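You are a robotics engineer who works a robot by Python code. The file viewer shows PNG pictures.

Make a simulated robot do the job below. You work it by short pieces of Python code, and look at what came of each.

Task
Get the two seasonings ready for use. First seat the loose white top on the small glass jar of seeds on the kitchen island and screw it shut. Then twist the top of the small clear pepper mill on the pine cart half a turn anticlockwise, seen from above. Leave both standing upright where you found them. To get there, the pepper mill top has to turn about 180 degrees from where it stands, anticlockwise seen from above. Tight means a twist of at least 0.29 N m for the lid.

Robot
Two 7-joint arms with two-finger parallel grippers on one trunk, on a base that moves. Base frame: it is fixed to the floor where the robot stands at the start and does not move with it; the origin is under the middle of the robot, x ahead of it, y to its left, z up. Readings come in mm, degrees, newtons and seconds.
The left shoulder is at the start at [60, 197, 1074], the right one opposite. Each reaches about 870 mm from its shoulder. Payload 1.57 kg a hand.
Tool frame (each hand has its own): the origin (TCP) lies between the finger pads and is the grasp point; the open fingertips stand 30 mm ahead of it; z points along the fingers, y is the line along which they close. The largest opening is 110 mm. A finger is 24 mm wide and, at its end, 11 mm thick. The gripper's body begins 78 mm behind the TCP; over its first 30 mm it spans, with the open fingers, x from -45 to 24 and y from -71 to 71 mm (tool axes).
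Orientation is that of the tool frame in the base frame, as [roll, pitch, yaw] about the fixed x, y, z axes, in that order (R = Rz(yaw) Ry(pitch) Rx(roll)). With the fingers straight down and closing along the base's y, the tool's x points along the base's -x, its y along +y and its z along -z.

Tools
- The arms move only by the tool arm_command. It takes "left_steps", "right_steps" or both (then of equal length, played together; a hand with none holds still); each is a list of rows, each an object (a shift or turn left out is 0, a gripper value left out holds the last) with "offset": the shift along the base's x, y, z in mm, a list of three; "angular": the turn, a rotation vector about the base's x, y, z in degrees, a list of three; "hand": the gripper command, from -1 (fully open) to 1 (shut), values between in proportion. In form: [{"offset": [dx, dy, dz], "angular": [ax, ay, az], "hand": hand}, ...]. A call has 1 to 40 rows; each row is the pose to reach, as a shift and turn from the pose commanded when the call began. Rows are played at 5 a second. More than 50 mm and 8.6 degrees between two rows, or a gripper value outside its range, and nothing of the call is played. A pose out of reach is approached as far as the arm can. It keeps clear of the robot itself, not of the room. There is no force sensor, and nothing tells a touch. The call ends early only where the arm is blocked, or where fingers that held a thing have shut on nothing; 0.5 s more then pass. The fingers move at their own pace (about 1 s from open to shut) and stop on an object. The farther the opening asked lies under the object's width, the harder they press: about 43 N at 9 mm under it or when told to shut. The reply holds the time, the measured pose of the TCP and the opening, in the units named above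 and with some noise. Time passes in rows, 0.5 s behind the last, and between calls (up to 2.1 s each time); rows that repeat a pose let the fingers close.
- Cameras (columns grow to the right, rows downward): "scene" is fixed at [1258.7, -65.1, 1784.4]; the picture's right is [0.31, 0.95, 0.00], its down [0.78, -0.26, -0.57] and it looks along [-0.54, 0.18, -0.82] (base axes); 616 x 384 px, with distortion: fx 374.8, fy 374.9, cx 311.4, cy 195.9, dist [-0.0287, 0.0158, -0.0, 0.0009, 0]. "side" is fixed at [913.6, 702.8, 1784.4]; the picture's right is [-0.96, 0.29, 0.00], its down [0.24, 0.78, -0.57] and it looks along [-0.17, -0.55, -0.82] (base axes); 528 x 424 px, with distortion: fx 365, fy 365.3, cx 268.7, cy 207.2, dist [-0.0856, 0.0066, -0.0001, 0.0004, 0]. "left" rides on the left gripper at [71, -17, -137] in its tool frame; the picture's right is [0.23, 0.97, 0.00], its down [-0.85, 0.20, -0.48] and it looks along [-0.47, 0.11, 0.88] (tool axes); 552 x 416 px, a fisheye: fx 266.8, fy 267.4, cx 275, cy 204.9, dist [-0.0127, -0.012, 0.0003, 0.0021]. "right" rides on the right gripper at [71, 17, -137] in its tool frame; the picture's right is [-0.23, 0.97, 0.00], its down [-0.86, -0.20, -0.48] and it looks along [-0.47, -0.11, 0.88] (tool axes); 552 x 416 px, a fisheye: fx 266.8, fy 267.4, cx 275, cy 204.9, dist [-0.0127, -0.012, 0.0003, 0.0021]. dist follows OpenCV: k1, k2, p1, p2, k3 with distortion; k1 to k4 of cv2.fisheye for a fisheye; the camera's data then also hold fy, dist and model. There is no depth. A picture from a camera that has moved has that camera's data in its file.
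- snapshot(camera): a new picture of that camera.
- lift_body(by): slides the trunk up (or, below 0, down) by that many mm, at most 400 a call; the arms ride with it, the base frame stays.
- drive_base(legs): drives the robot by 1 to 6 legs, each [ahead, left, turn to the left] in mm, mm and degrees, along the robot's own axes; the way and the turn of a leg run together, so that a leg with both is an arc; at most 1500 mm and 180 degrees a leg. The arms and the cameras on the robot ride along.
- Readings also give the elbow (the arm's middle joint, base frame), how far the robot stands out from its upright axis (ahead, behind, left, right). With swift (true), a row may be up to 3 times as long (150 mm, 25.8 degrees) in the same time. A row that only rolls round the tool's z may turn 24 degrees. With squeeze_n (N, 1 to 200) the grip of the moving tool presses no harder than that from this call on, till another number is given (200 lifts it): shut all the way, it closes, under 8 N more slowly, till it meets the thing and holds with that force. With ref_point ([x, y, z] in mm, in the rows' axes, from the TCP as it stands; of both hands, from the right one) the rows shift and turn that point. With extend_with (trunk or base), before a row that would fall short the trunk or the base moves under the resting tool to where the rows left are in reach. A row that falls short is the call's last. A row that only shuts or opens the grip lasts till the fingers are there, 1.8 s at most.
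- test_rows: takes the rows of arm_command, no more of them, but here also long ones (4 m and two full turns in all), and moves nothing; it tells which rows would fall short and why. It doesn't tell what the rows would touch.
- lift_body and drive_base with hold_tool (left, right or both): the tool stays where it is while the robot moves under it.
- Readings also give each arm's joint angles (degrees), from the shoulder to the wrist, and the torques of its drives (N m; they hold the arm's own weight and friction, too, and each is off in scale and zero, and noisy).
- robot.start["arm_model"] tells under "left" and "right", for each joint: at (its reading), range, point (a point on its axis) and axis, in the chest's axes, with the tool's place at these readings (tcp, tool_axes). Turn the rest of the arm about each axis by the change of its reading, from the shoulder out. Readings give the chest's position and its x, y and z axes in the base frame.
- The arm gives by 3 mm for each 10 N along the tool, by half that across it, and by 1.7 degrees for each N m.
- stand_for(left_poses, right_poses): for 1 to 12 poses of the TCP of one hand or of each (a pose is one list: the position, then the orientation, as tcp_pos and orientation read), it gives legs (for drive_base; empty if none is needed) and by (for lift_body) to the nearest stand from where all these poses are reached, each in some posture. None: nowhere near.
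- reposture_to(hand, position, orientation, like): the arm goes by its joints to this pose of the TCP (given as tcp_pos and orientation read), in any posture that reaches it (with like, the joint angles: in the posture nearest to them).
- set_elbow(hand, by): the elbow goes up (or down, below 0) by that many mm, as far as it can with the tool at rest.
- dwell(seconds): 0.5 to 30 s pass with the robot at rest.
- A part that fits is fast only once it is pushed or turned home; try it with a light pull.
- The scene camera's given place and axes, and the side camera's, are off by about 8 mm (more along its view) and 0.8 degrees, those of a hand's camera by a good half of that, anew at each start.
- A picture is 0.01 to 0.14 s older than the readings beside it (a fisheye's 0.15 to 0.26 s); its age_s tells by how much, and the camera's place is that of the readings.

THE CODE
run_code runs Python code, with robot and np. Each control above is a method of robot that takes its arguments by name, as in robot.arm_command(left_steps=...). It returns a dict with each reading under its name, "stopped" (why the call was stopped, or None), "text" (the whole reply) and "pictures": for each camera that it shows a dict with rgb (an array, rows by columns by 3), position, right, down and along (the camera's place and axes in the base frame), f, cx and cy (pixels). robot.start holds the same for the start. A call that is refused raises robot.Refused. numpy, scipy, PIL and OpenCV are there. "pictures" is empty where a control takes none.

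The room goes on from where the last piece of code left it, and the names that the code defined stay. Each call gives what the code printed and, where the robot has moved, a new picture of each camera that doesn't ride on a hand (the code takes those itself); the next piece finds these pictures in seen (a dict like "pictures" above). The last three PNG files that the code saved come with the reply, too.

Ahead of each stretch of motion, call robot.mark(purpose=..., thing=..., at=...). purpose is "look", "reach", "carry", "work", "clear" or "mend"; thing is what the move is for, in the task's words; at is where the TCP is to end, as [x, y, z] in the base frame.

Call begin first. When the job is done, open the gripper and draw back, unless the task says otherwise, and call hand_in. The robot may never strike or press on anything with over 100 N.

Request:
begin()

```text
The code runs in /workdir/runs/start0.
t: 0.0
left_tcp_pos: [514.9, 295.1, 1237.2]
left_orientation: [180.0, 0.1, 180.0]
left_gripper_width: 110.0
left_joint angles: [12.2, 32.2, 0.0, 32.5, 0.0, 115.0, -12.2]
left_joint torques: [1.33, -13.61, 0.13, -5.39, 0.17, 0.3, 0.02]
left_elbow: [250.6, 239.2, 1318.5]
right_tcp_pos: [502.2, -131.8, 1237.0]
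right_orientation: [-179.9, 0.0, 179.9]
right_gripper_width: 110.0
right_joint angles: [0.3, 26.6, 17.8, 43.0, -8.5, 111.2, 12.6]
right_joint torques: [-0.56, -13.43, 1.37, -5.48, 0.0, 0.0, -0.05]
right_elbow: [230.2, -186.2, 1337.5]
trunk travel left (down, up): [-569.0, 421.0]
robot x, y, heading: [-0.3, 0.1, -0.2]
stands out: [559.0, 329.0, 366.0, 309.0]
chest position: [1.9, 0.9, 1073.5]
chest axes: [[1.0, 0.0, -0.0025], [0.0, 1.0, -0.0005], [0.0025, 0.0005, 1.0]]
at 0 s; pictures: scene, side
```

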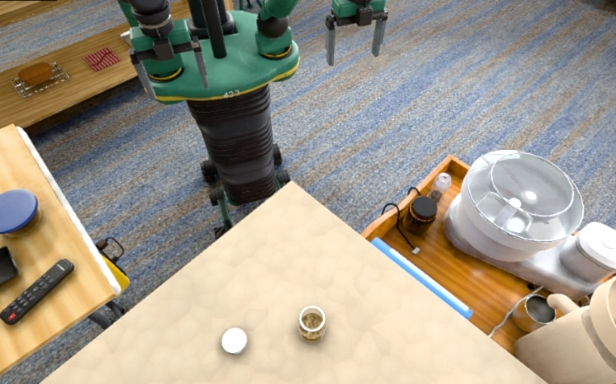

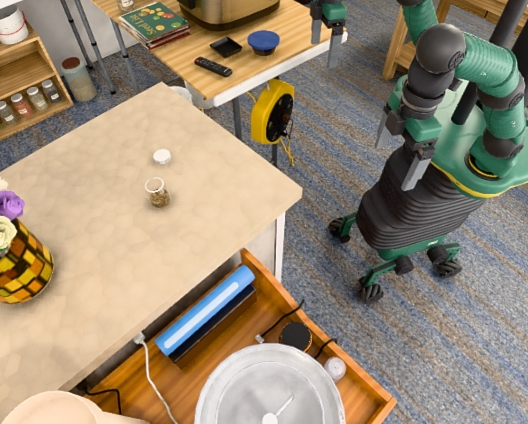

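```python
from PIL import Image
import cv2, json
print(robot.start.keys())
print(robot.start['arm_model'])
P={}
for c in ['scene','side','left','right']:
    r=robot.snapshot(camera=c)
    p=r['pictures'][c]; P[c]=p
    print(c,{k:v for k,v in p.items() if k!='rgb'})
def save(p,name,s=2,box=None):
    im=Image.fromarray(np.asarray(p['rgb']).astype(np.uint8))
    if box: im=im.crop(box)
    im=im.resize((int(im.width*s),int(im.height*s)),Image.BICUBIC); im.save(name)
save(P['left'],'l.png');save(P['right'],'r.png');save(P['scene'],'s.png',2.5)
```

```text
dict_keys(['stopped', 'text', 't', 'left_tcp_pos', 'left_orientation', 'left_gripper_width', 'left_joint angles', 'left_joint torques', 'left_elbow', 'right_tcp_pos', 'right_orientation', 'right_gripper_width', 'right_joint angles', 'right_joint torques', 'right_elbow', 'trunk travel left (down, up)', 'robot x, y, heading', 'stands out', 'chest position', 'chest axes', 'pictures', 'arm_model'])
{'left': {'at': [12.2, 32.22, 0.0, 32.51, 0.02, 114.99, -12.18], 'range': [[-129.0, 129.0], [-18.0, 155.0], [-147.0, 147.0], [2.0, 147.0], [-164.0, 164.0], [-115.0, 115.0], [-172.0, 172.0]], 'point': [[57.6, 196.7, -98.8], [57.4, 196.6, 1.2], [105.7, 207.1, 80.2], [248.0, 237.8, 245.6], [320.5, 253.5, 320.1], [506.3, 293.6, 410.4], [506.8, 293.7, 340.4]], 'axis': [[-0.0025, -0.0005, 1.0], [-0.2112, 0.9774, 0.0], [-0.5191, -0.1122, -0.8473], [-0.2112, 0.9774, 0.0], [-0.8829, -0.1908, -0.4291], [-0.2111, 0.9775, -0.0003], [-0.0072, -0.0013, 1.0]], 'slides': [False, False, False, False, False, False, False], 'tcp': [508.0, 293.9, 167.4], 'tool_axes': [[-1.0, 0.0, -0.0072], [0.0, 1.0, 0.0013], [0.0072, 0.0013, -1.0]]}, 'right': {'at': [0.3, 26.56, 17.83, 43.02, -8.53, 111.24, 12.62], 'range': [[-129.0, 129.0], [-18.0, 155.0], [-147.0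, 147.0], [2.0, 147.0], [-164.0, 164.0], [-115.0, 115.0], [-172.0, 172.0]], 'point': [[57.6, -197.7, -99.0], [57.4, -197.8, 1.0], [98.8, -198.0, 84.5], [225.9, -187.9, 264.2], [304.4, -175.7, 333.1], [495.4, -132.8, 410.1], [495.7, -132.8, 340.1]], 'axis': [[0.0025, 0.0005, -1.0], [0.0052, 1.0, 0.0006], [0.4449, -0.0028, 0.8956], [-0.2692, 0.9533, 0.1367], [0.908, 0.2039, 0.366], [-0.2186, 0.9758, -0.0013], [0.0041, -0.0004, -1.0]], 'slides': [False, False, False, False, False, False, False], 'tcp': [496.4, -132.9, 167.1], 'tool_axes': [[-1.0, -0.0002, -0.0041], [-0.0002, 1.0, -0.0004], [0.0041, -0.0004, -1.0]]}}
scene {'position': array([1258.7,  -65.1, 1784.4]), 'right': array([0.3141, 0.9494, 0.    ]), 'down': array([ 0.7795, -0.2579, -0.5708]), 'along': array([-0.5419,  0.1793, -0.8211]), 'f': 374.8, 'cx': 311.4, 'cy': 195.9, 'fy': 374.9, 'dist': array([-0.0287,  0.0158, -0.    ,  0.0009,  0.    ]), 'model': 'radial', 'age_s': 0.073}
side {'position': array([ 913.6,  702.8, 1784.4]), 'right': array([-0.9564,  0.2922,  0.    ]), 'down': array([ 0.2395,  0.7838, -0.573 ]), 'along': array([-0.1674, -0.5479, -0.8196]), 'f': 365.0, 'cx': 268.7, 'cy': 207.2, 'fy': 365.3, 'dist': array([-0.0856,  0.0066, -0.0001,  0.0004,  0.    ]), 'model': 'radial', 'age_s': 0.073}
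left {'position': array([ 443. ,  278.3, 1374. ]), 'right': array([-0.2263,  0.974 , -0.001 ]), 'down': array([0.8538, 0.1989, 0.481 ]), 'along': array([ 0.4687,  0.108 , -0.8767]), 'f': 266.8, 'cx': 275.0, 'cy': 204.9, 'fy': 267.4, 'dist': array([-0.0127, -0.012 ,  0.0003,  0.0021]), 'model': 'fisheye', 'age_s': 0.222}
right {'position': array([ 432.4, -115. , 1373.8]), 'right': array([ 0.2265,  0.974 , -0.0031]), 'down': array([ 0.8562, -0.1976,  0.4773]), 'along': array([ 0.4643, -0.1107, -0.8787]), 'f': 266.8, 'cx': 275.0, 'cy': 204.9, 'fy': 267.4, 'dist': array([-0.0127, -0.012 ,  0.0003,  0.0021]), 'model': 'fisheye', 'age_s': 0.172}
at 0 s; pictures: l.png, r.png, s.png
```

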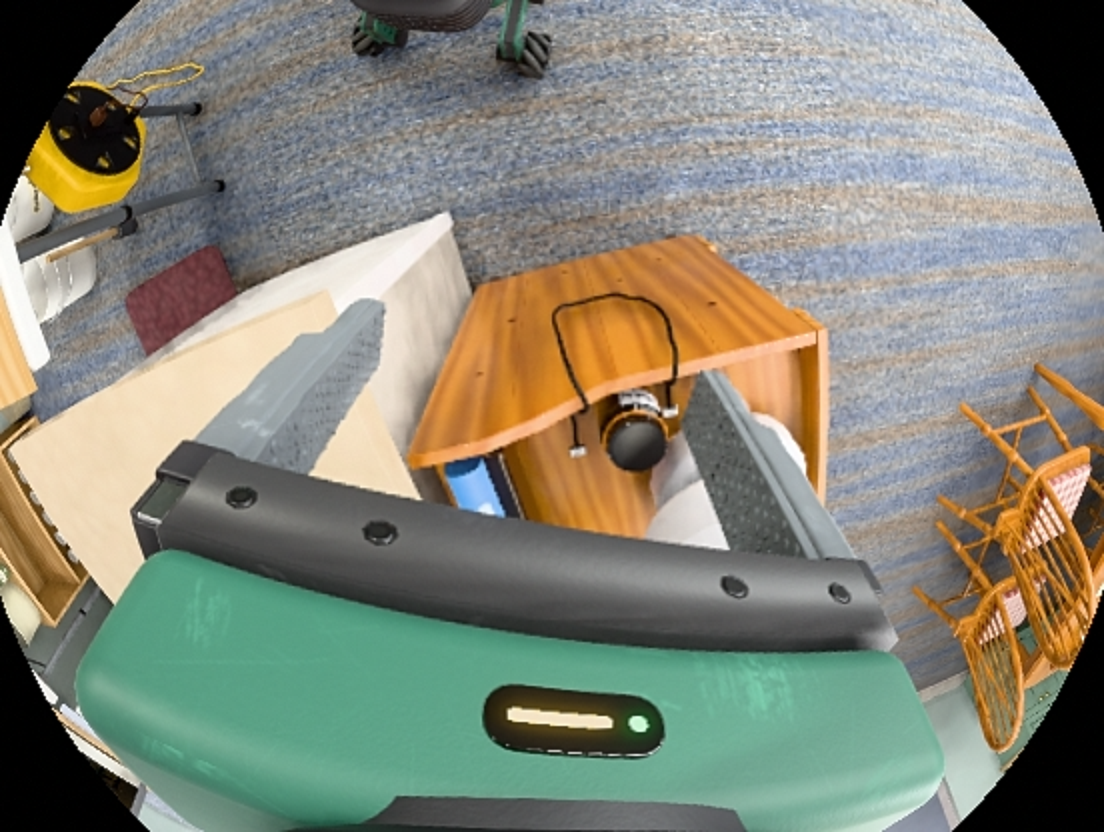

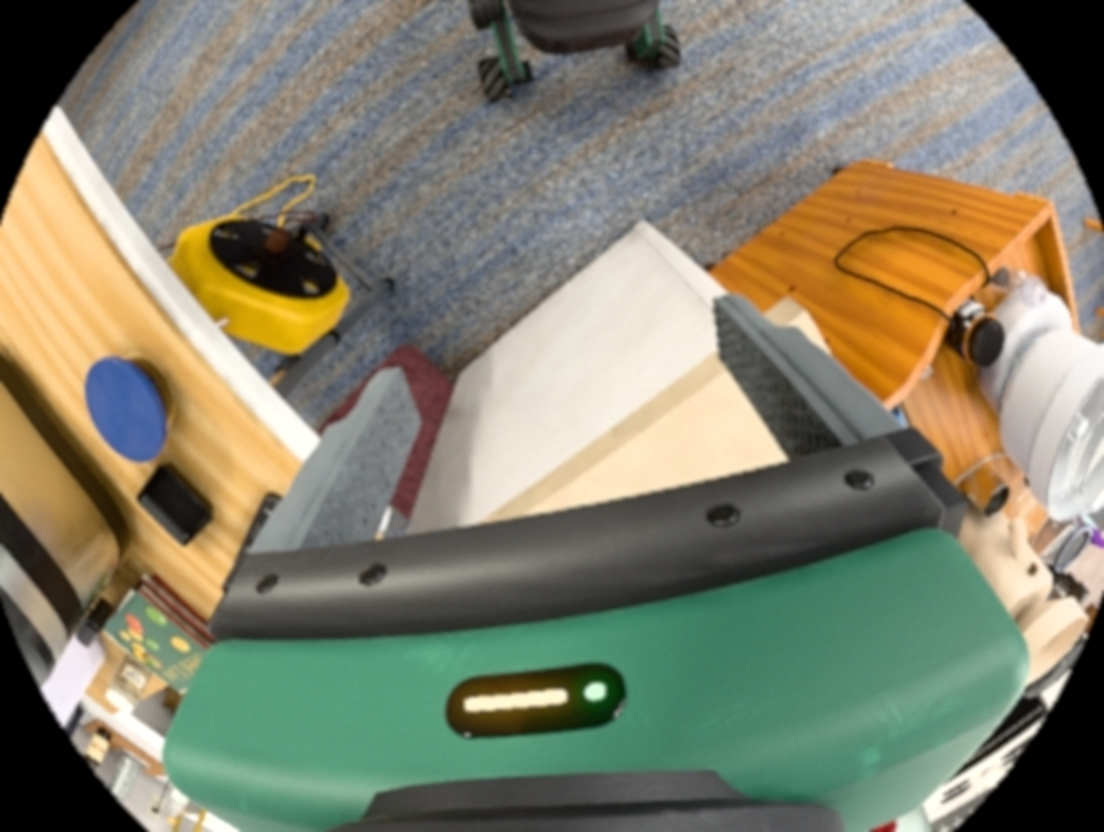

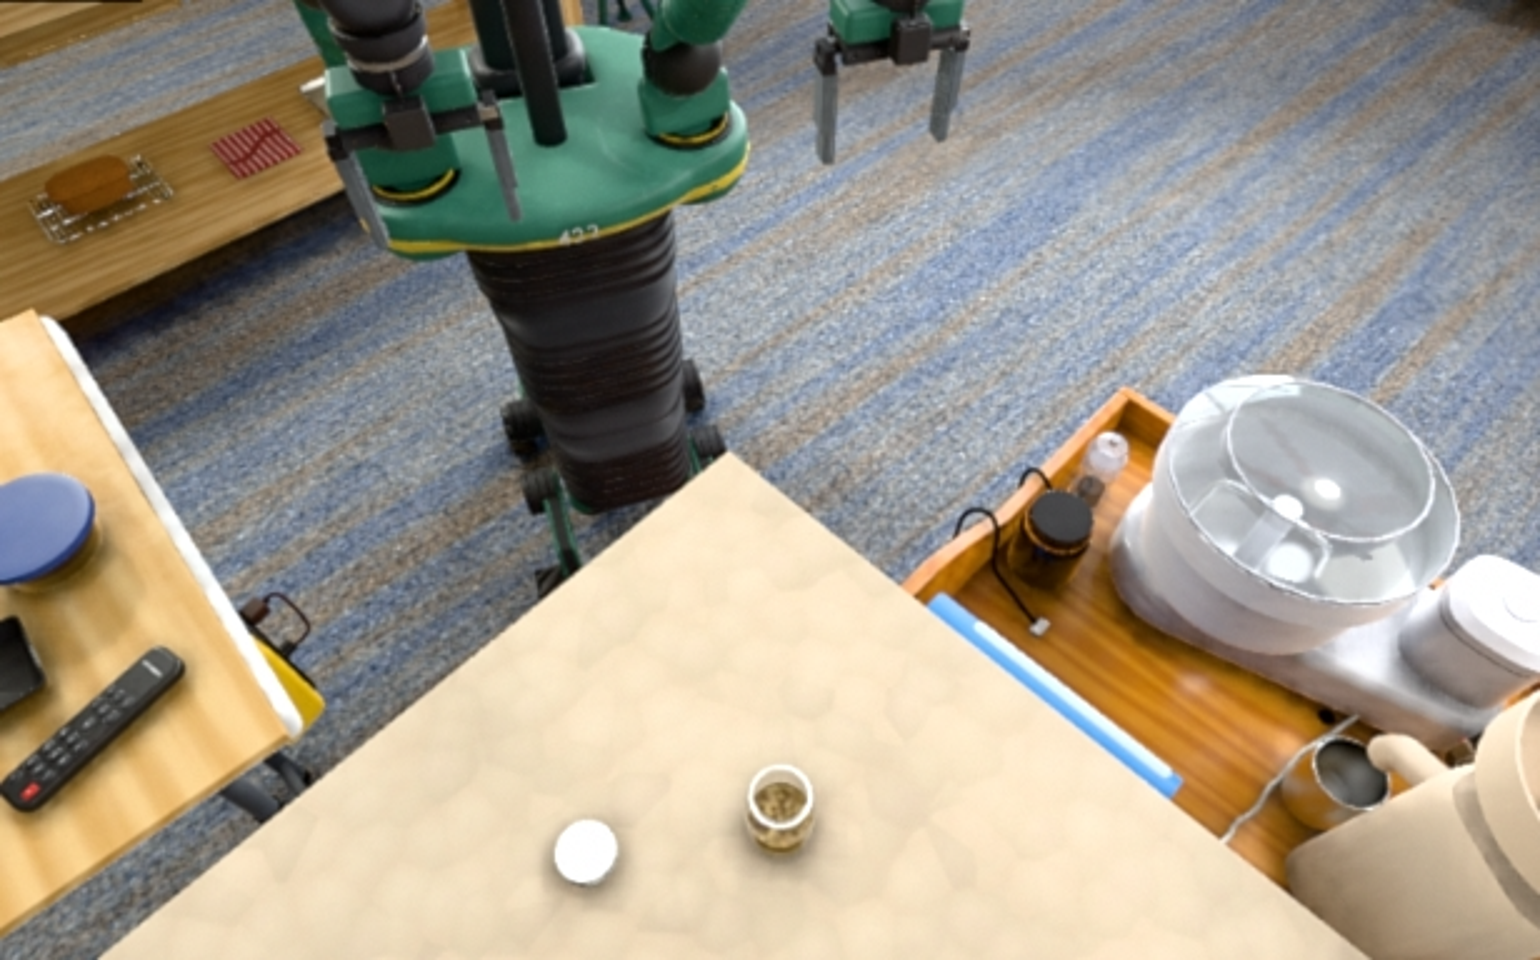

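```python
def avg(c,n=8):
    ps=[robot.snapshot(camera=c)['pictures'][c] for i in range(n)]
    p=dict(ps[-1]); p['rgb']=np.mean([np.asarray(q['rgb'],float) for q in ps],0)
    for k in ['position','right','down','along']: p[k]=np.mean([q[k] for q in ps],0)
    return p
for c in ['scene','side','left','right']: P[c]=avg(c)
P0=dict(P)
from PIL import ImageDraw
def crop(p,box,s,grid=10,pts=None):
    im=Image.fromarray(np.clip(np.asarray(p['rgb']),0,255).astype(np.uint8)).crop(box)
    im=im.resize((int(im.width*s),int(im.height*s)),Image.BICUBIC)
    d=ImageDraw.Draw(im)
    if grid:
        for x in range((box[0]//grid+1)*grid,box[2],grid):
            X=(x-box[0]+.5)*s; d.line([X,0,X,8],fill='red'); d.text((X+2,8),str(x),fill='red')
        for y in range((box[1]//grid+1)*grid,box[3],grid):
            Y=(y-box[1]+.5)*s; d.line([0,Y,8,Y],fill='red'); d.text((10,Y-4),str(y),fill='red')
    if pts is not None:
        for (u,v) in pts:
            X=(u-box[0]+.5)*s;Y=(v-box[1]+.5)*s; d.ellipse([X-1,Y-1,X+1,Y+1],fill='red')
    return im
def hcat(ims,name):
    W=sum(i.width for i in ims);H=max(i.height for i in ims)
    o=Image.new('RGB',(W,H));x=0
    for i in ims:o.paste(i,(x,0));x+=i.width
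    o.save(name)
hcat([crop(P['scene'],(210,290,340,370),8),crop(P['side'],(135,135,185,220),8)],'a.png')
hcat([crop(P['scene'],(395,145,485,245),8),crop(P['side'],(270,310,370,410),8)],'b.png')
save(P['side'],'c.png',2.5)
```

```text
at 0 s; pictures: a.png, b.png, c.png
```

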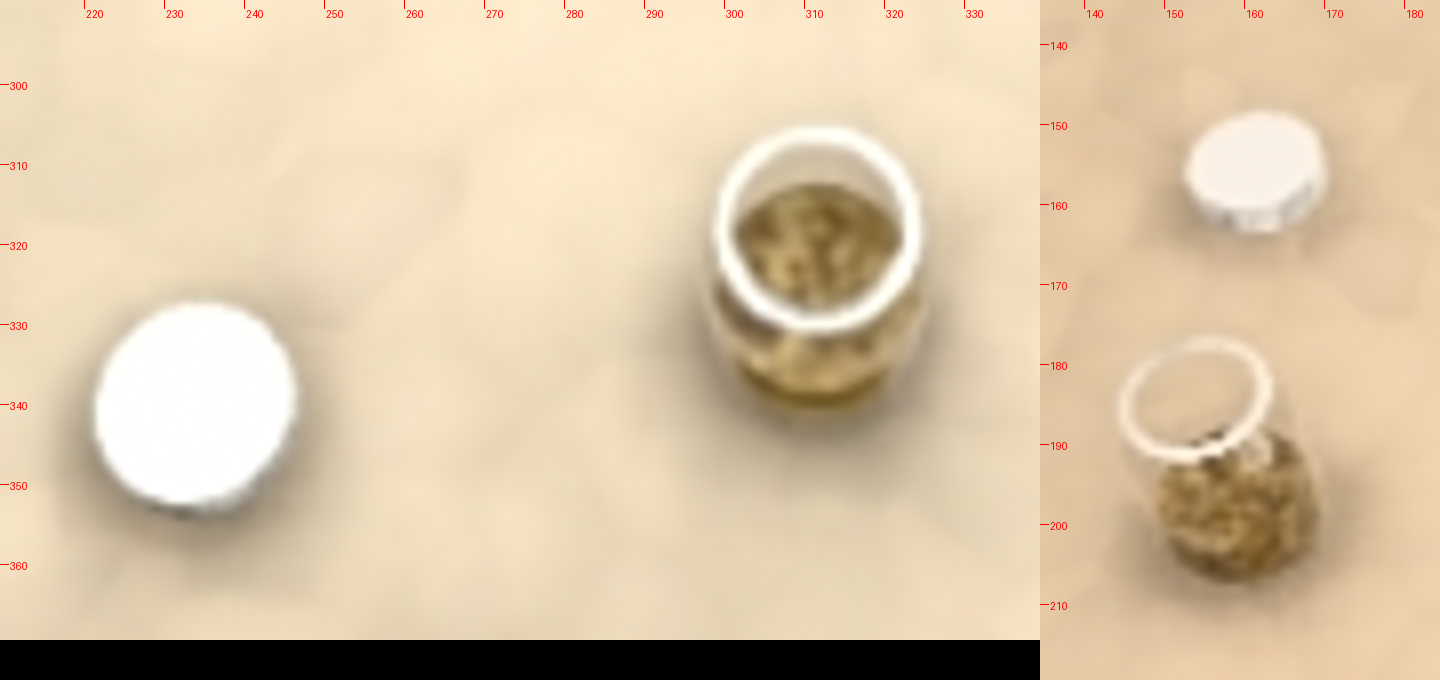

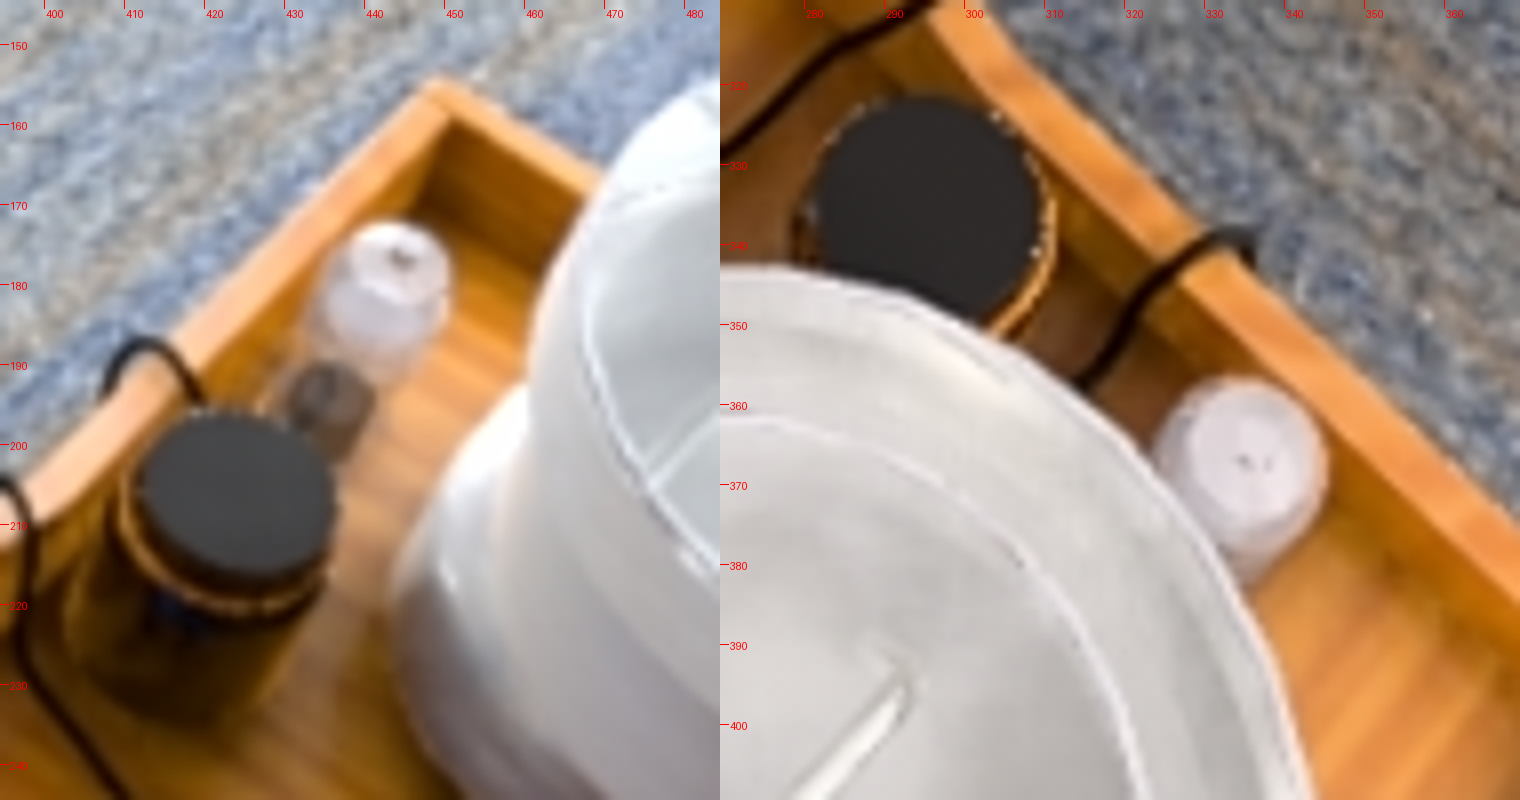

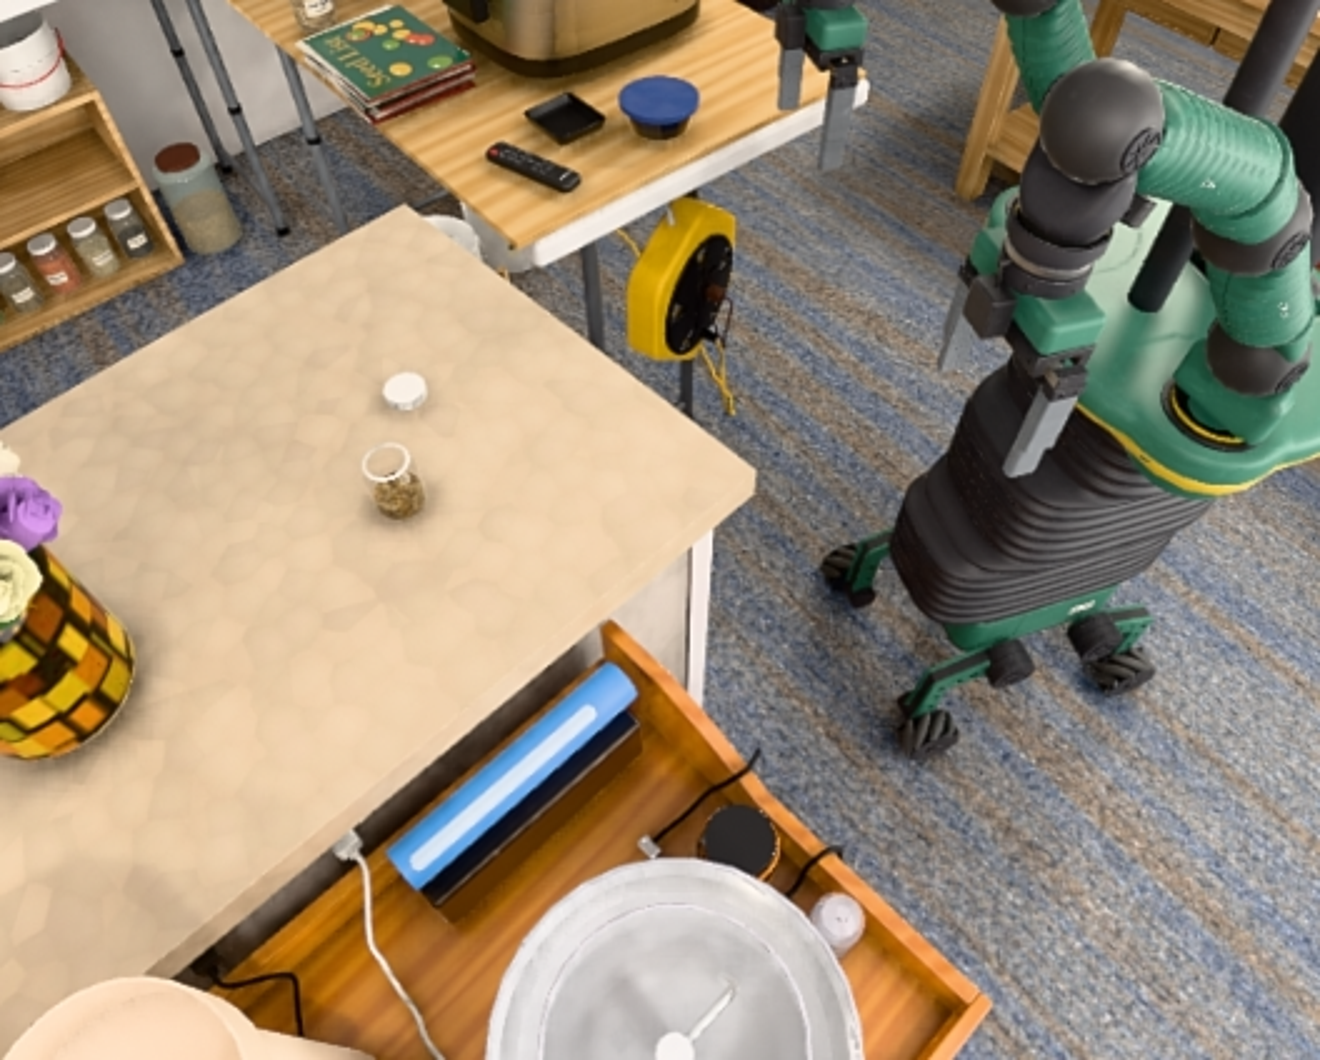

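```python
from scipy.spatial.transform import Rotation as Rot
from scipy.optimize import least_squares
np.set_printoptions(precision=1,suppress=True,linewidth=160)
def KM(p): return np.array([[p['f'],0,p['cx']],[0,p['fy'],p['cy']],[0,0,1.]])
def RM(p):
    M=np.array([p['right'],p['down'],p['along']],float).T
    u,s,vt=np.linalg.svd(M); return u@vt
def ray(p,uv):
    a=np.array(uv,float).reshape(-1,1,2)
    if p['model']=='fisheye':
        x=(a[0,0,0]-p['cx'])/p['f'];y=(a[0,0,1]-p['cy'])/p['fy'];td=np.hypot(x,y);k=p['dist'];t=td
        for i in range(20): t=td/(1+k[0]*t**2+k[1]*t**4+k[2]*t**6+k[3]*t**8)
        d=np.array([x/max(td,1e-9)*np.sin(t),y/max(td,1e-9)*np.sin(t),np.cos(t)])
    else:
        n=cv2.undistortPoints(a,KM(p),np.array(p['dist']))[0,0]; d=np.array([n[0],n[1],1])
    d=RM(p)@d; return np.array(p['position'],float),d/np.linalg.norm(d)
def proj(p,X):
    X=np.atleast_2d(np.array(X,float)); c=(X-p['position'])@RM(p)
    if p['model']=='fisheye':
        r=np.hypot(c[:,0],c[:,1]);t=np.arctan2(r,c[:,2]);k=p['dist'];td=t*(1+k[0]*t**2+k[1]*t**4+k[2]*t**6+k[3]*t**8)
        return np.c_[p['cx']+p['f']*td*c[:,0]/np.maximum(r,1e-9),p['cy']+p['fy']*td*c[:,1]/np.maximum(r,1e-9)]
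    return cv2.projectPoints(c,np.zeros(3),np.zeros(3),KM(p),np.array(p['dist']))[0].reshape(-1,2)
def tri(*obs):
    A=np.zeros((3,3));b=np.zeros(3);rs=[ray(p,uv) for p,uv in obs]
    for o,d in rs:
        M=np.eye(3)-np.outer(d,d);A+=M;b+=M@o
    X=np.linalg.solve(A,b)
    return X,[round(float(np.linalg.norm(np.cross(X-o,d))),1) for o,d in rs]
def onz(p,uv,z):
    o,d=ray(p,uv);return o+d*(z-o[2])/d[2]
S,D,L,R_=P['scene'],P['side'],P['left'],P['right']
pairs={'jar rim':((311.7,318.0),(153.9,184.4)),'lid top':((233.7,339.6),(161.1,154.5)),'mill top':((444.6,176.5),(335.2,367)),
 'black jar':((423.8,206.2),(295.5,335.5)),'island corner':((291.3,180.3),(301.8,187.6)),'cart corner':((449.3,153.8),(396.3,399.8)),
 'plug':((415.5,250.3),(259.2,338.4)),'bowl hub':((514.5,202.5),(269.7,418))}
for k,(a,b) in pairs.items(): print(k,*tri((S,a),(D,b)))
def Rm(o): return Rot.from_euler('xyz',o,degrees=True).as_matrix()
def fingers(st,h):
    T=np.array(st[h+'_tcp_pos']);M=Rm(st[h+'_orientation']);w=st[h+'_gripper_width']/2
    return np.array([T+M@np.array([x,s*(w+t),30]) for s in(-1,1) for t in (0,11) for x in(-12,12)])
st=robot.start
F=np.vstack([fingers(st,'left'),fingers(st,'right')])
hcat([crop(S,(120,30,220,110),7,pts=proj(S,F)),crop(S,(310,0,400,80),7,pts=proj(S,F))],'a.png')
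hcat([crop(D,(295,0,365,80),8,pts=proj(D,F)),crop(D,(360,100,450,200),8,pts=proj(D,F))],'b.png')
```

```text
jar rim [1034.9    9.8  997.8] [0.3, 0.3]
lid top [1008.5 -161.4  935.3] [0.2, 0.2]
mill top [698.7 573.5 834.1] [4.7, 4.7]
black jar [766.1 466.5 812.9] [2.1, 2.1]
island corner [620.4  85.7 921.8] [1.2, 1.2]
cart corner [566.4 689.8 762.2] [1.7, 1.7]
plug [854.4 418.5 708.7] [1.6, 1.6]
bowl hub [893.4 643.4 933.6] [0.0, 0.0]
at 0 s; pictures: a.png, b.png
```

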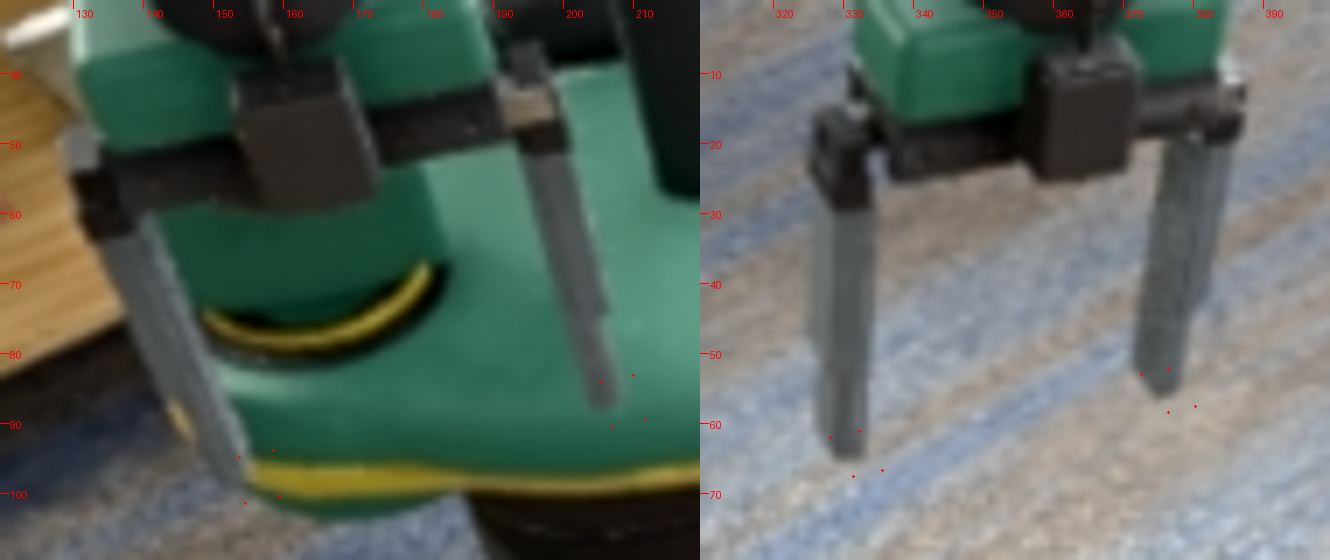

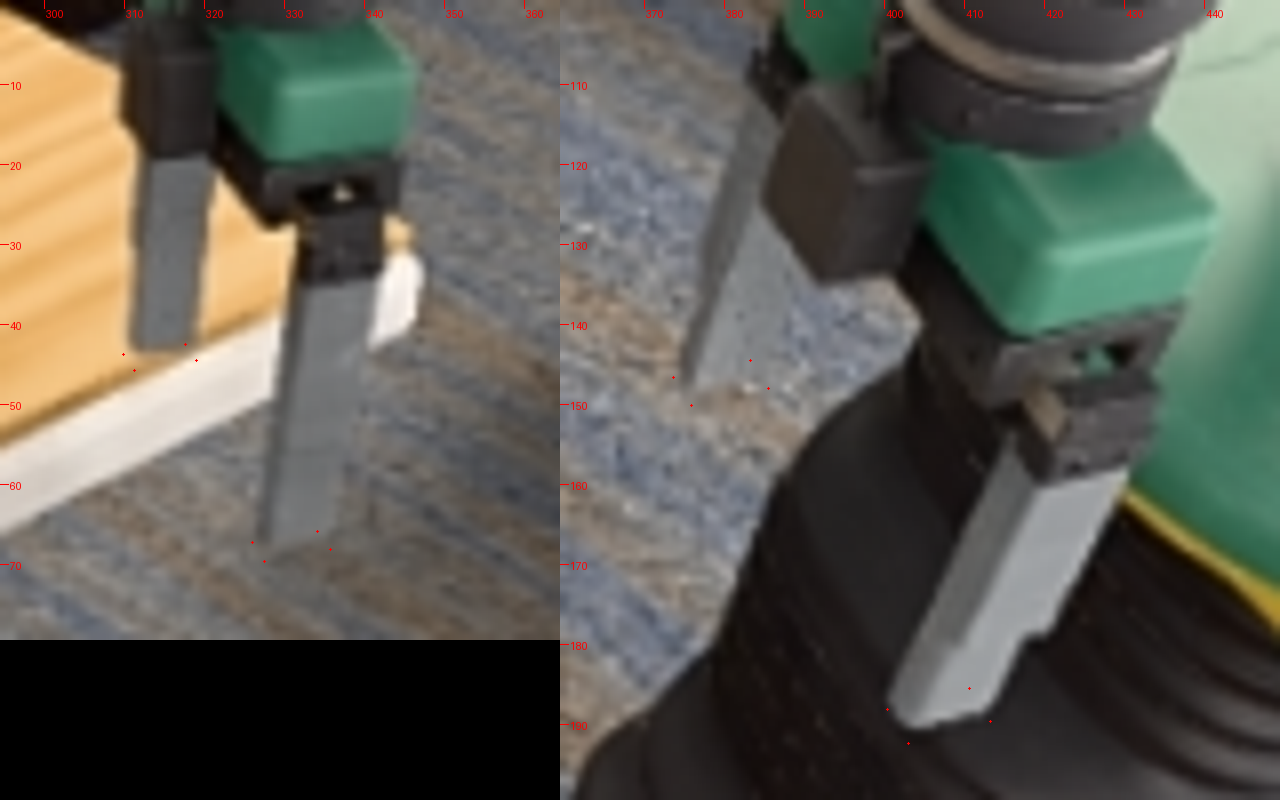

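```python
print('island',[onz(S,uv,920) for uv in [(40,383),(291.3,180.3),(546,383)]],[onz(D,uv,920) for uv in [(162,82),(0,172),(58,389)]])
print('cart wall',[onz(D,uv,762) for uv in [(396.3,399.8),(335,339),(303,310)]], tri((S,(361,234)),(D,(243,248))))
print('table r',tri((S,(116,295)),(D,(205,98))),tri((S,(13,124)),(D,(345,27))))
print('wheels',[onz(D,uv,40) for uv in [(372,293),(338,227),(449,267)]],[onz(L,uv,40) for uv in [(266,27),(185,18)]])
print('chest front',tri((S,(231,95)),(D,(441,174))))
print('vase',onz(D,(15,265),920))
# top-down views
def ortho(p,z,x0,x1,y0,y1,s=1.):
    xs=np.arange(x1,x0,-s);ys=np.arange(y1,y0,-s)
    X,Y=np.meshgrid(xs,ys,indexing='ij');uv=proj(p,np.c_[X.ravel(),Y.ravel(),np.full(X.size,z)]).astype(np.float32)
    im=cv2.remap(np.clip(p['rgb'],0,255).astype(np.uint8),uv[:,0].reshape(X.shape),uv[:,1].reshape(X.shape),cv2.INTER_CUBIC)
    im=Image.fromarray(im);d=ImageDraw.Draw(im)
    g=100 if s>=1 else (50 if s>0.3 else 10)
    for x in range(int(np.ceil(x0/g))*g,int(x1),g): d.line([0,(x1-x)/s,10,(x1-x)/s],fill='red');d.text((12,(x1-x)/s-5),str(x),fill='red')
    for y in range(int(np.ceil(y0/g))*g,int(y1),g): d.line([(y1-y)/s,0,(y1-y)/s,10],fill='red');d.text(((y1-y)/s+2,10),str(y),fill='red')
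    return im
def circ(c,r,n=60):
    a=np.linspace(0,2*np.pi,n,endpoint=False);return np.c_[c[0]+r*np.cos(a),c[1]+r*np.sin(a),np.full(n,c[2])]
hcat([crop(S,(430,135,616,300),5,20),crop(D,(180,290,410,424),4,20)],'a.png')
hcat([crop(R_,(430,110,552,280),6,20),crop(L,(280,150,430,290),5,20)],'b.png')
```

```text
island [array([ 964.2, -570.7,  920. ]), array([617.8,  85.7, 920. ]), array([1297.7,  441. ,  920. ])] [array([ 960.7, -564.5,  920. ]), array([1538. , -266.7,  920. ]), array([1331.6,  460.6,  920. ])]
cart wall [array([568. , 690.5, 762. ]), array([659.4, 496.9, 762. ]), array([715.8, 392.5, 762. ])] (array([836.9, 217.6, 896.3]), [3.5, 3.5])
table r (array([ 818.9, -408.1,  926. ]), [0.5, 0.5]) (array([ 124.1, -708.9,  935.3]), [1.2, 1.2])
wheels [array([212.2, 195.3,  40. ]), array([ 223.6, -219.2,   40. ]), array([-250.2,  190.8,   40. ])] [array([231.1, 183.9,  40. ]), array([ 237.2, -225.6,   40. ])]
chest front (array([-24.3,  13.1, 712.5]), [23.6, 23.6])
vase [1451.9  106.6  920. ]
at 0 s; pictures: a.png, b.png
```

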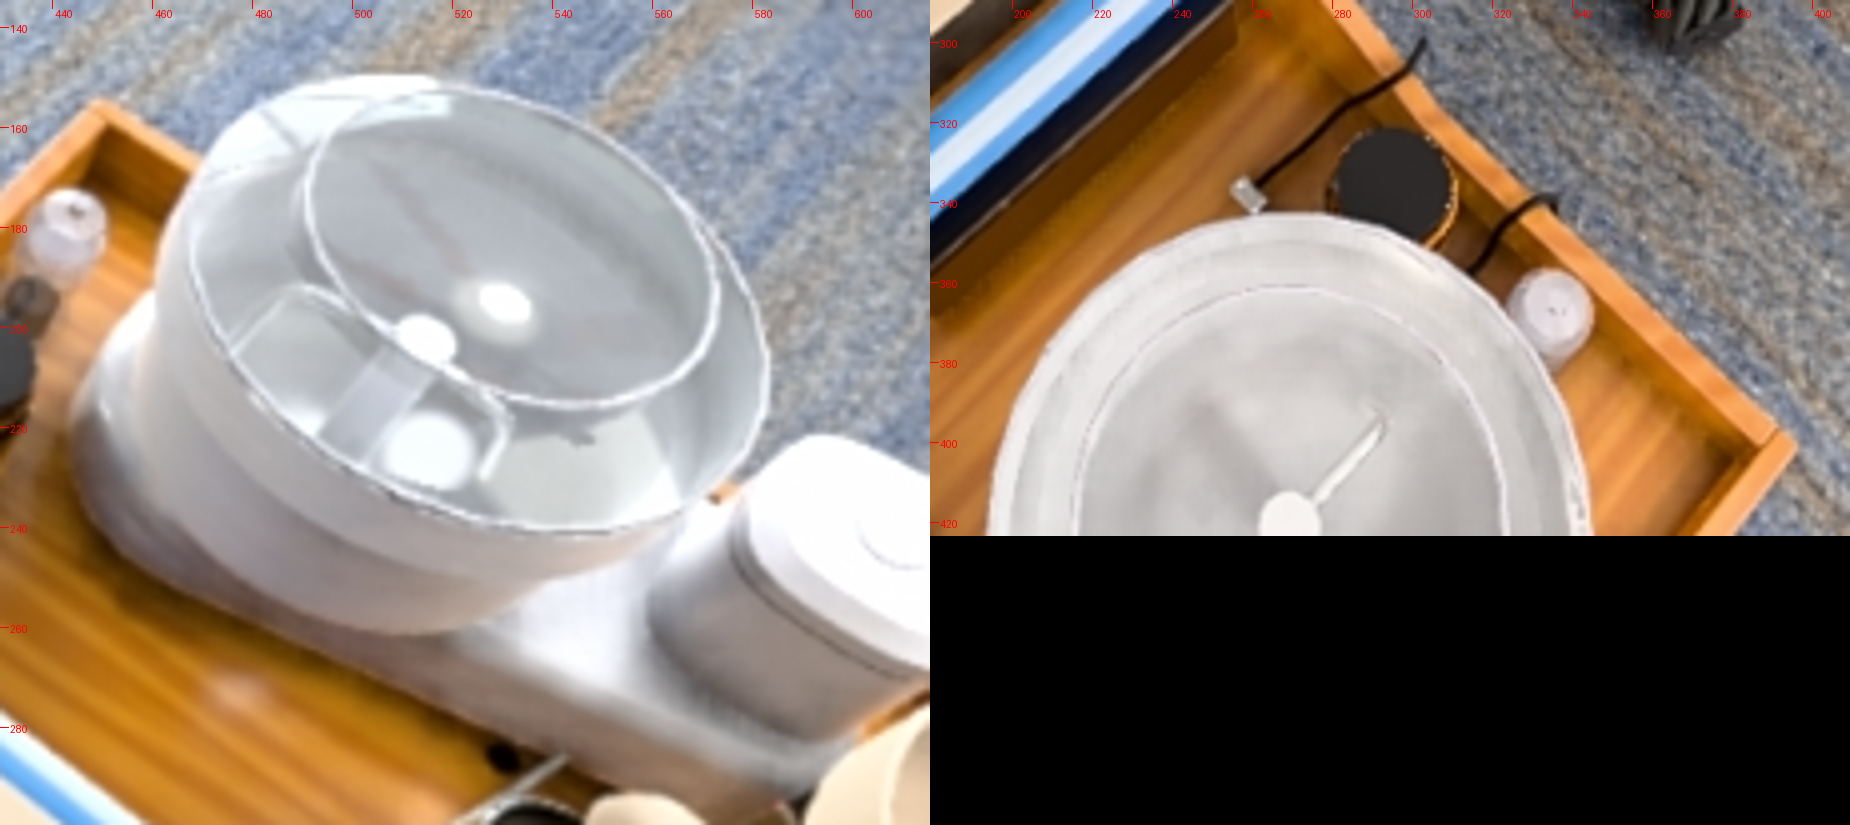

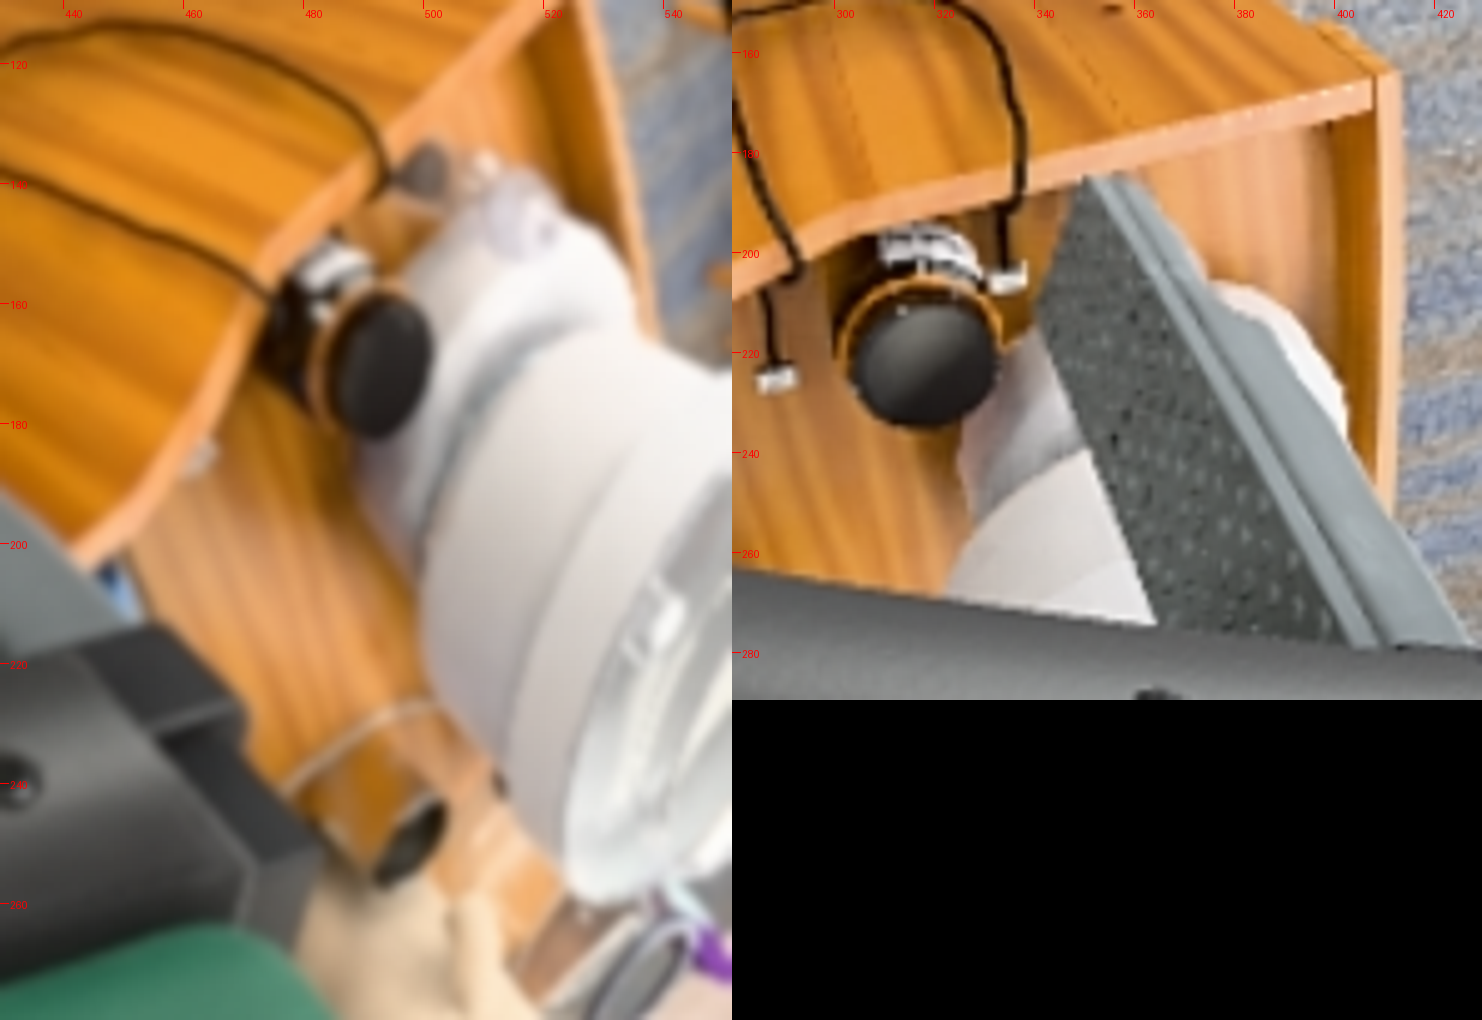

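```python
def fitcirc(obs,x0):
    def f(x): return [np.linalg.norm(onz(p,uv,x[2])[:2]-x[:2])-x[3] for p,uvs in obs for uv in uvs]
    r=least_squares(f,x0);return r.x,np.std(r.fun)
print('bowl',fitcirc([(D,[(195,415),(200,391),(209,375),(240,350),(270,342.5),(305,353),(330,375),(343,410)]),(S,[(468,183),(475,205),(490,222),(510,234),(540,240.5),(565,236),(580,220),(583,205),(575,183)])],[893,643,1000,130]))
print('lid',fitcirc([(D,[(217,412),(232,377),(270,361),(307,379),(323,415)]),(S,[(491,174),(505,198),(545,215.5),(573,193),(555,164),(520,152.5),(498,159)])],[893,643,1000,100]))
print('mill',tri((S,(444.6,176.5)),(D,(335.2,367)),(R_,(520.5,148))))
print('mill dark',tri((S,(435.7,193.5)),(R_,(500.7,137.5))))
AM=robot.start['arm_model']
def fk(h,q,pts=False):
    m=AM[h];M=np.eye(3);t=np.zeros(3);ps=[];ax=[]
    for i in range(7):
        a=np.array(m['axis'][i]);a=a/np.linalg.norm(a);p=np.array(m['point'][i])
        ps.append(M@p+t);ax.append(M@a)
        Ri=cv2.Rodrigues(a*np.radians(q[i]-m['at'][i]))[0]
        t=t+M@(p-Ri@p);M=M@Ri
    T=M@np.array(m['tcp'])+t;A=M@np.array(m['tool_axes']).T
    return (T,A,np.array(ps),np.array(ax)) if pts else (T,A)
def ik(h,T,A,q0,it=80):
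    rg=np.array(AM[h]['range']);q=np.array(q0,float);mid=rg.mean(1);hw=(rg[:,1]-rg[:,0])/2
    for i in range(it):
        t,a,ps,ax=fk(h,q,True)
        e=np.r_[(T-t)/300,Rot.from_matrix(A@a.T).as_rotvec()]
        if np.linalg.norm(e)<1e-3 and i>10: break
        J=np.vstack([np.cross(ax,t-ps).T/300,ax.T])
        free=np.ones(7)
        for k in range(2):
            Jf=J*free
            Ji=Jf.T@np.linalg.inv(Jf@Jf.T+1e-3*np.eye(6))
            dq=Ji@e
            if i<it/2: dq=dq+free*((np.eye(7)-Ji@Jf)@(-0.1*((q-mid)/hw)**5))
            free=free*~(((q<=rg[:,0])&(dq<0))|((q>=rg[:,1])&(dq>0)))
        dq=np.degrees(dq);dq*=min(1,15/max(1e-9,np.abs(dq).max()))
        q=np.clip(q+dq,rg[:,0],rg[:,1])
    t,a=fk(h,q)
    return q,np.linalg.norm(T-t),np.degrees(Rot.from_matrix(A@a.T).magnitude())
def Rz(a): return Rot.from_euler('z',a,degrees=True).as_matrix()
def tool(az,tilt,roll=0):
    # fingers point to azimuth az, tilt below horizontal; roll 0: camera (+x) below/behind (as at the start), roll 180: camera above
    z=np.array([np.cos(np.radians(tilt)),0,-np.sin(np.radians(tilt))]);y=np.array([0,1.,0]);x=np.cross(y,z)
    return Rz(az)@np.c_[x,y,z]@Rz(roll)
def eul(M): return Rot.from_matrix(M).as_euler('xyz',degrees=True)
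def ikw(h,T,A,stand,q0):
    M=Rz(stand[2]);return ik(h,M.T@(np.array(T)-[stand[0],stand[1],stand[3]]),M.T@A,q0)
for h in ['left','right']:
    ps=np.array(AM[h]['point']);print(np.linalg.norm(ps[3]-ps[1]),np.linalg.norm(ps[5]-ps[3]),np.linalg.norm(ps[5]-AM[h]['tcp']))
r=robot.stand_for(left_poses=[[1030,20,955]+list(eul(tool(-50,20,180)))],right_poses=[[1008,-161,955,180,0,180],[1035,10,1025,180,0,180]]);print(r['text'])
```

```text
bowl (array([894.5, 645.9, 984.8, 146. ]), np.float64(1.853858303431333))
lid (array([ 894.3,  646.1, 1027.7,   99. ]), np.float64(1.395294621178724))
mill (array([697.1, 574.3, 831.9]), [4.3, 5.4, 1.5])
mill dark (array([692.2, 570.2, 736.9]), [0.8, 0.8])
312.66141431267147 311.4346962045173 243.00613160988343
312.67315202939955 311.3728793584952 243.00207818041395
legs: [[450.0, 75.0, 0.0]]
by: 100.0
at 0 s; pictures: scene, side
```

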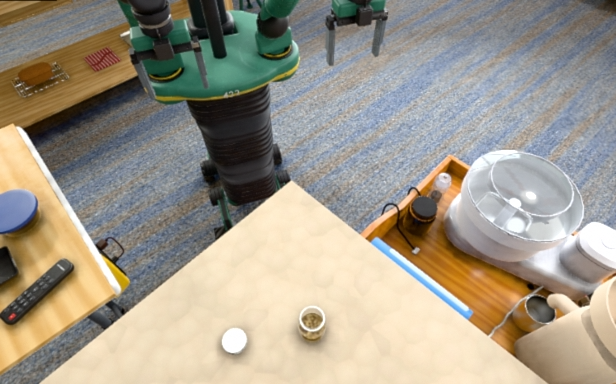

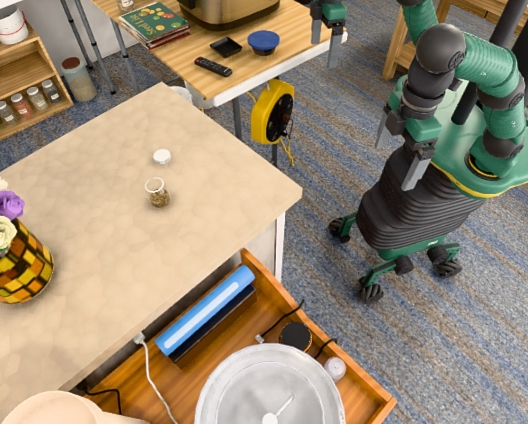

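```python
print('island foot',onz(R_,(321,110.5),0),onz(R_,(228,187),0),onz(L,(224,106),0),onz(L,(236,146),0))
print('cart foot',onz(L,(238,143),0),onz(L,(350,118),0),onz(R_,(355,135),0),onz(R_,(428,81),0))
print('reel',tri((D,(283,116)),(R_,(137,125)),(L,(48,61))))
hcat([crop(S,(140,0,310,120),5,20),crop(D,(385,60,528,220),5,20)],'a.png')
hcat([crop(D,(320,180,480,320),5,20),crop(L,(165,0,290,60),6,20)],'b.png')
print([onz(S,uv,930) for uv in [(160,102),(232,98),(295,73)]],[onz(D,uv,930) for uv in [(440,170),(475,197),(495,197),(520,184)]])
print([onz(S,uv,880) for uv in [(160,102),(232,98),(295,73)]],[onz(D,uv,880) for uv in [(440,170),(475,197),(495,197),(520,184)]])
```

```text
island foot [674.   67.7   0. ] [ 984.4 -524.     0. ] [673.   60.9   0. ] [875.2 162.8   0. ]
cart foot [856.4 170.4   0. ] [579.6 714.9  -0. ] [838.6 228.9   0. ] [587.2 718.9   0. ]
reel (array([ 457.3, -565.3,  615.4]), [2.3, 2.6, 2.4])
[array([ 165.8, -244.1,  930. ]), array([224.3,  -7.9, 930. ]), array([163.3, 234.8, 930. ])] [array([182.9, 152.6, 930. ]), array([136.9, 276.6, 930. ]), array([ 75.5, 295.2, 930. ]), array([-38. , 276.6, 930. ])]
[array([ 101.9, -254.6,  880. ]), array([163.8,  -4.5, 880. ]), array([ 99.2, 252.4, 880. ])] [array([140.1, 120.4, 880. ]), array([ 91.4, 251.7, 880. ]), array([ 26.4, 271.3, 880. ]), array([-93.7, 251.7, 880. ])]
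at 0 s; pictures: a.png, b.png
```

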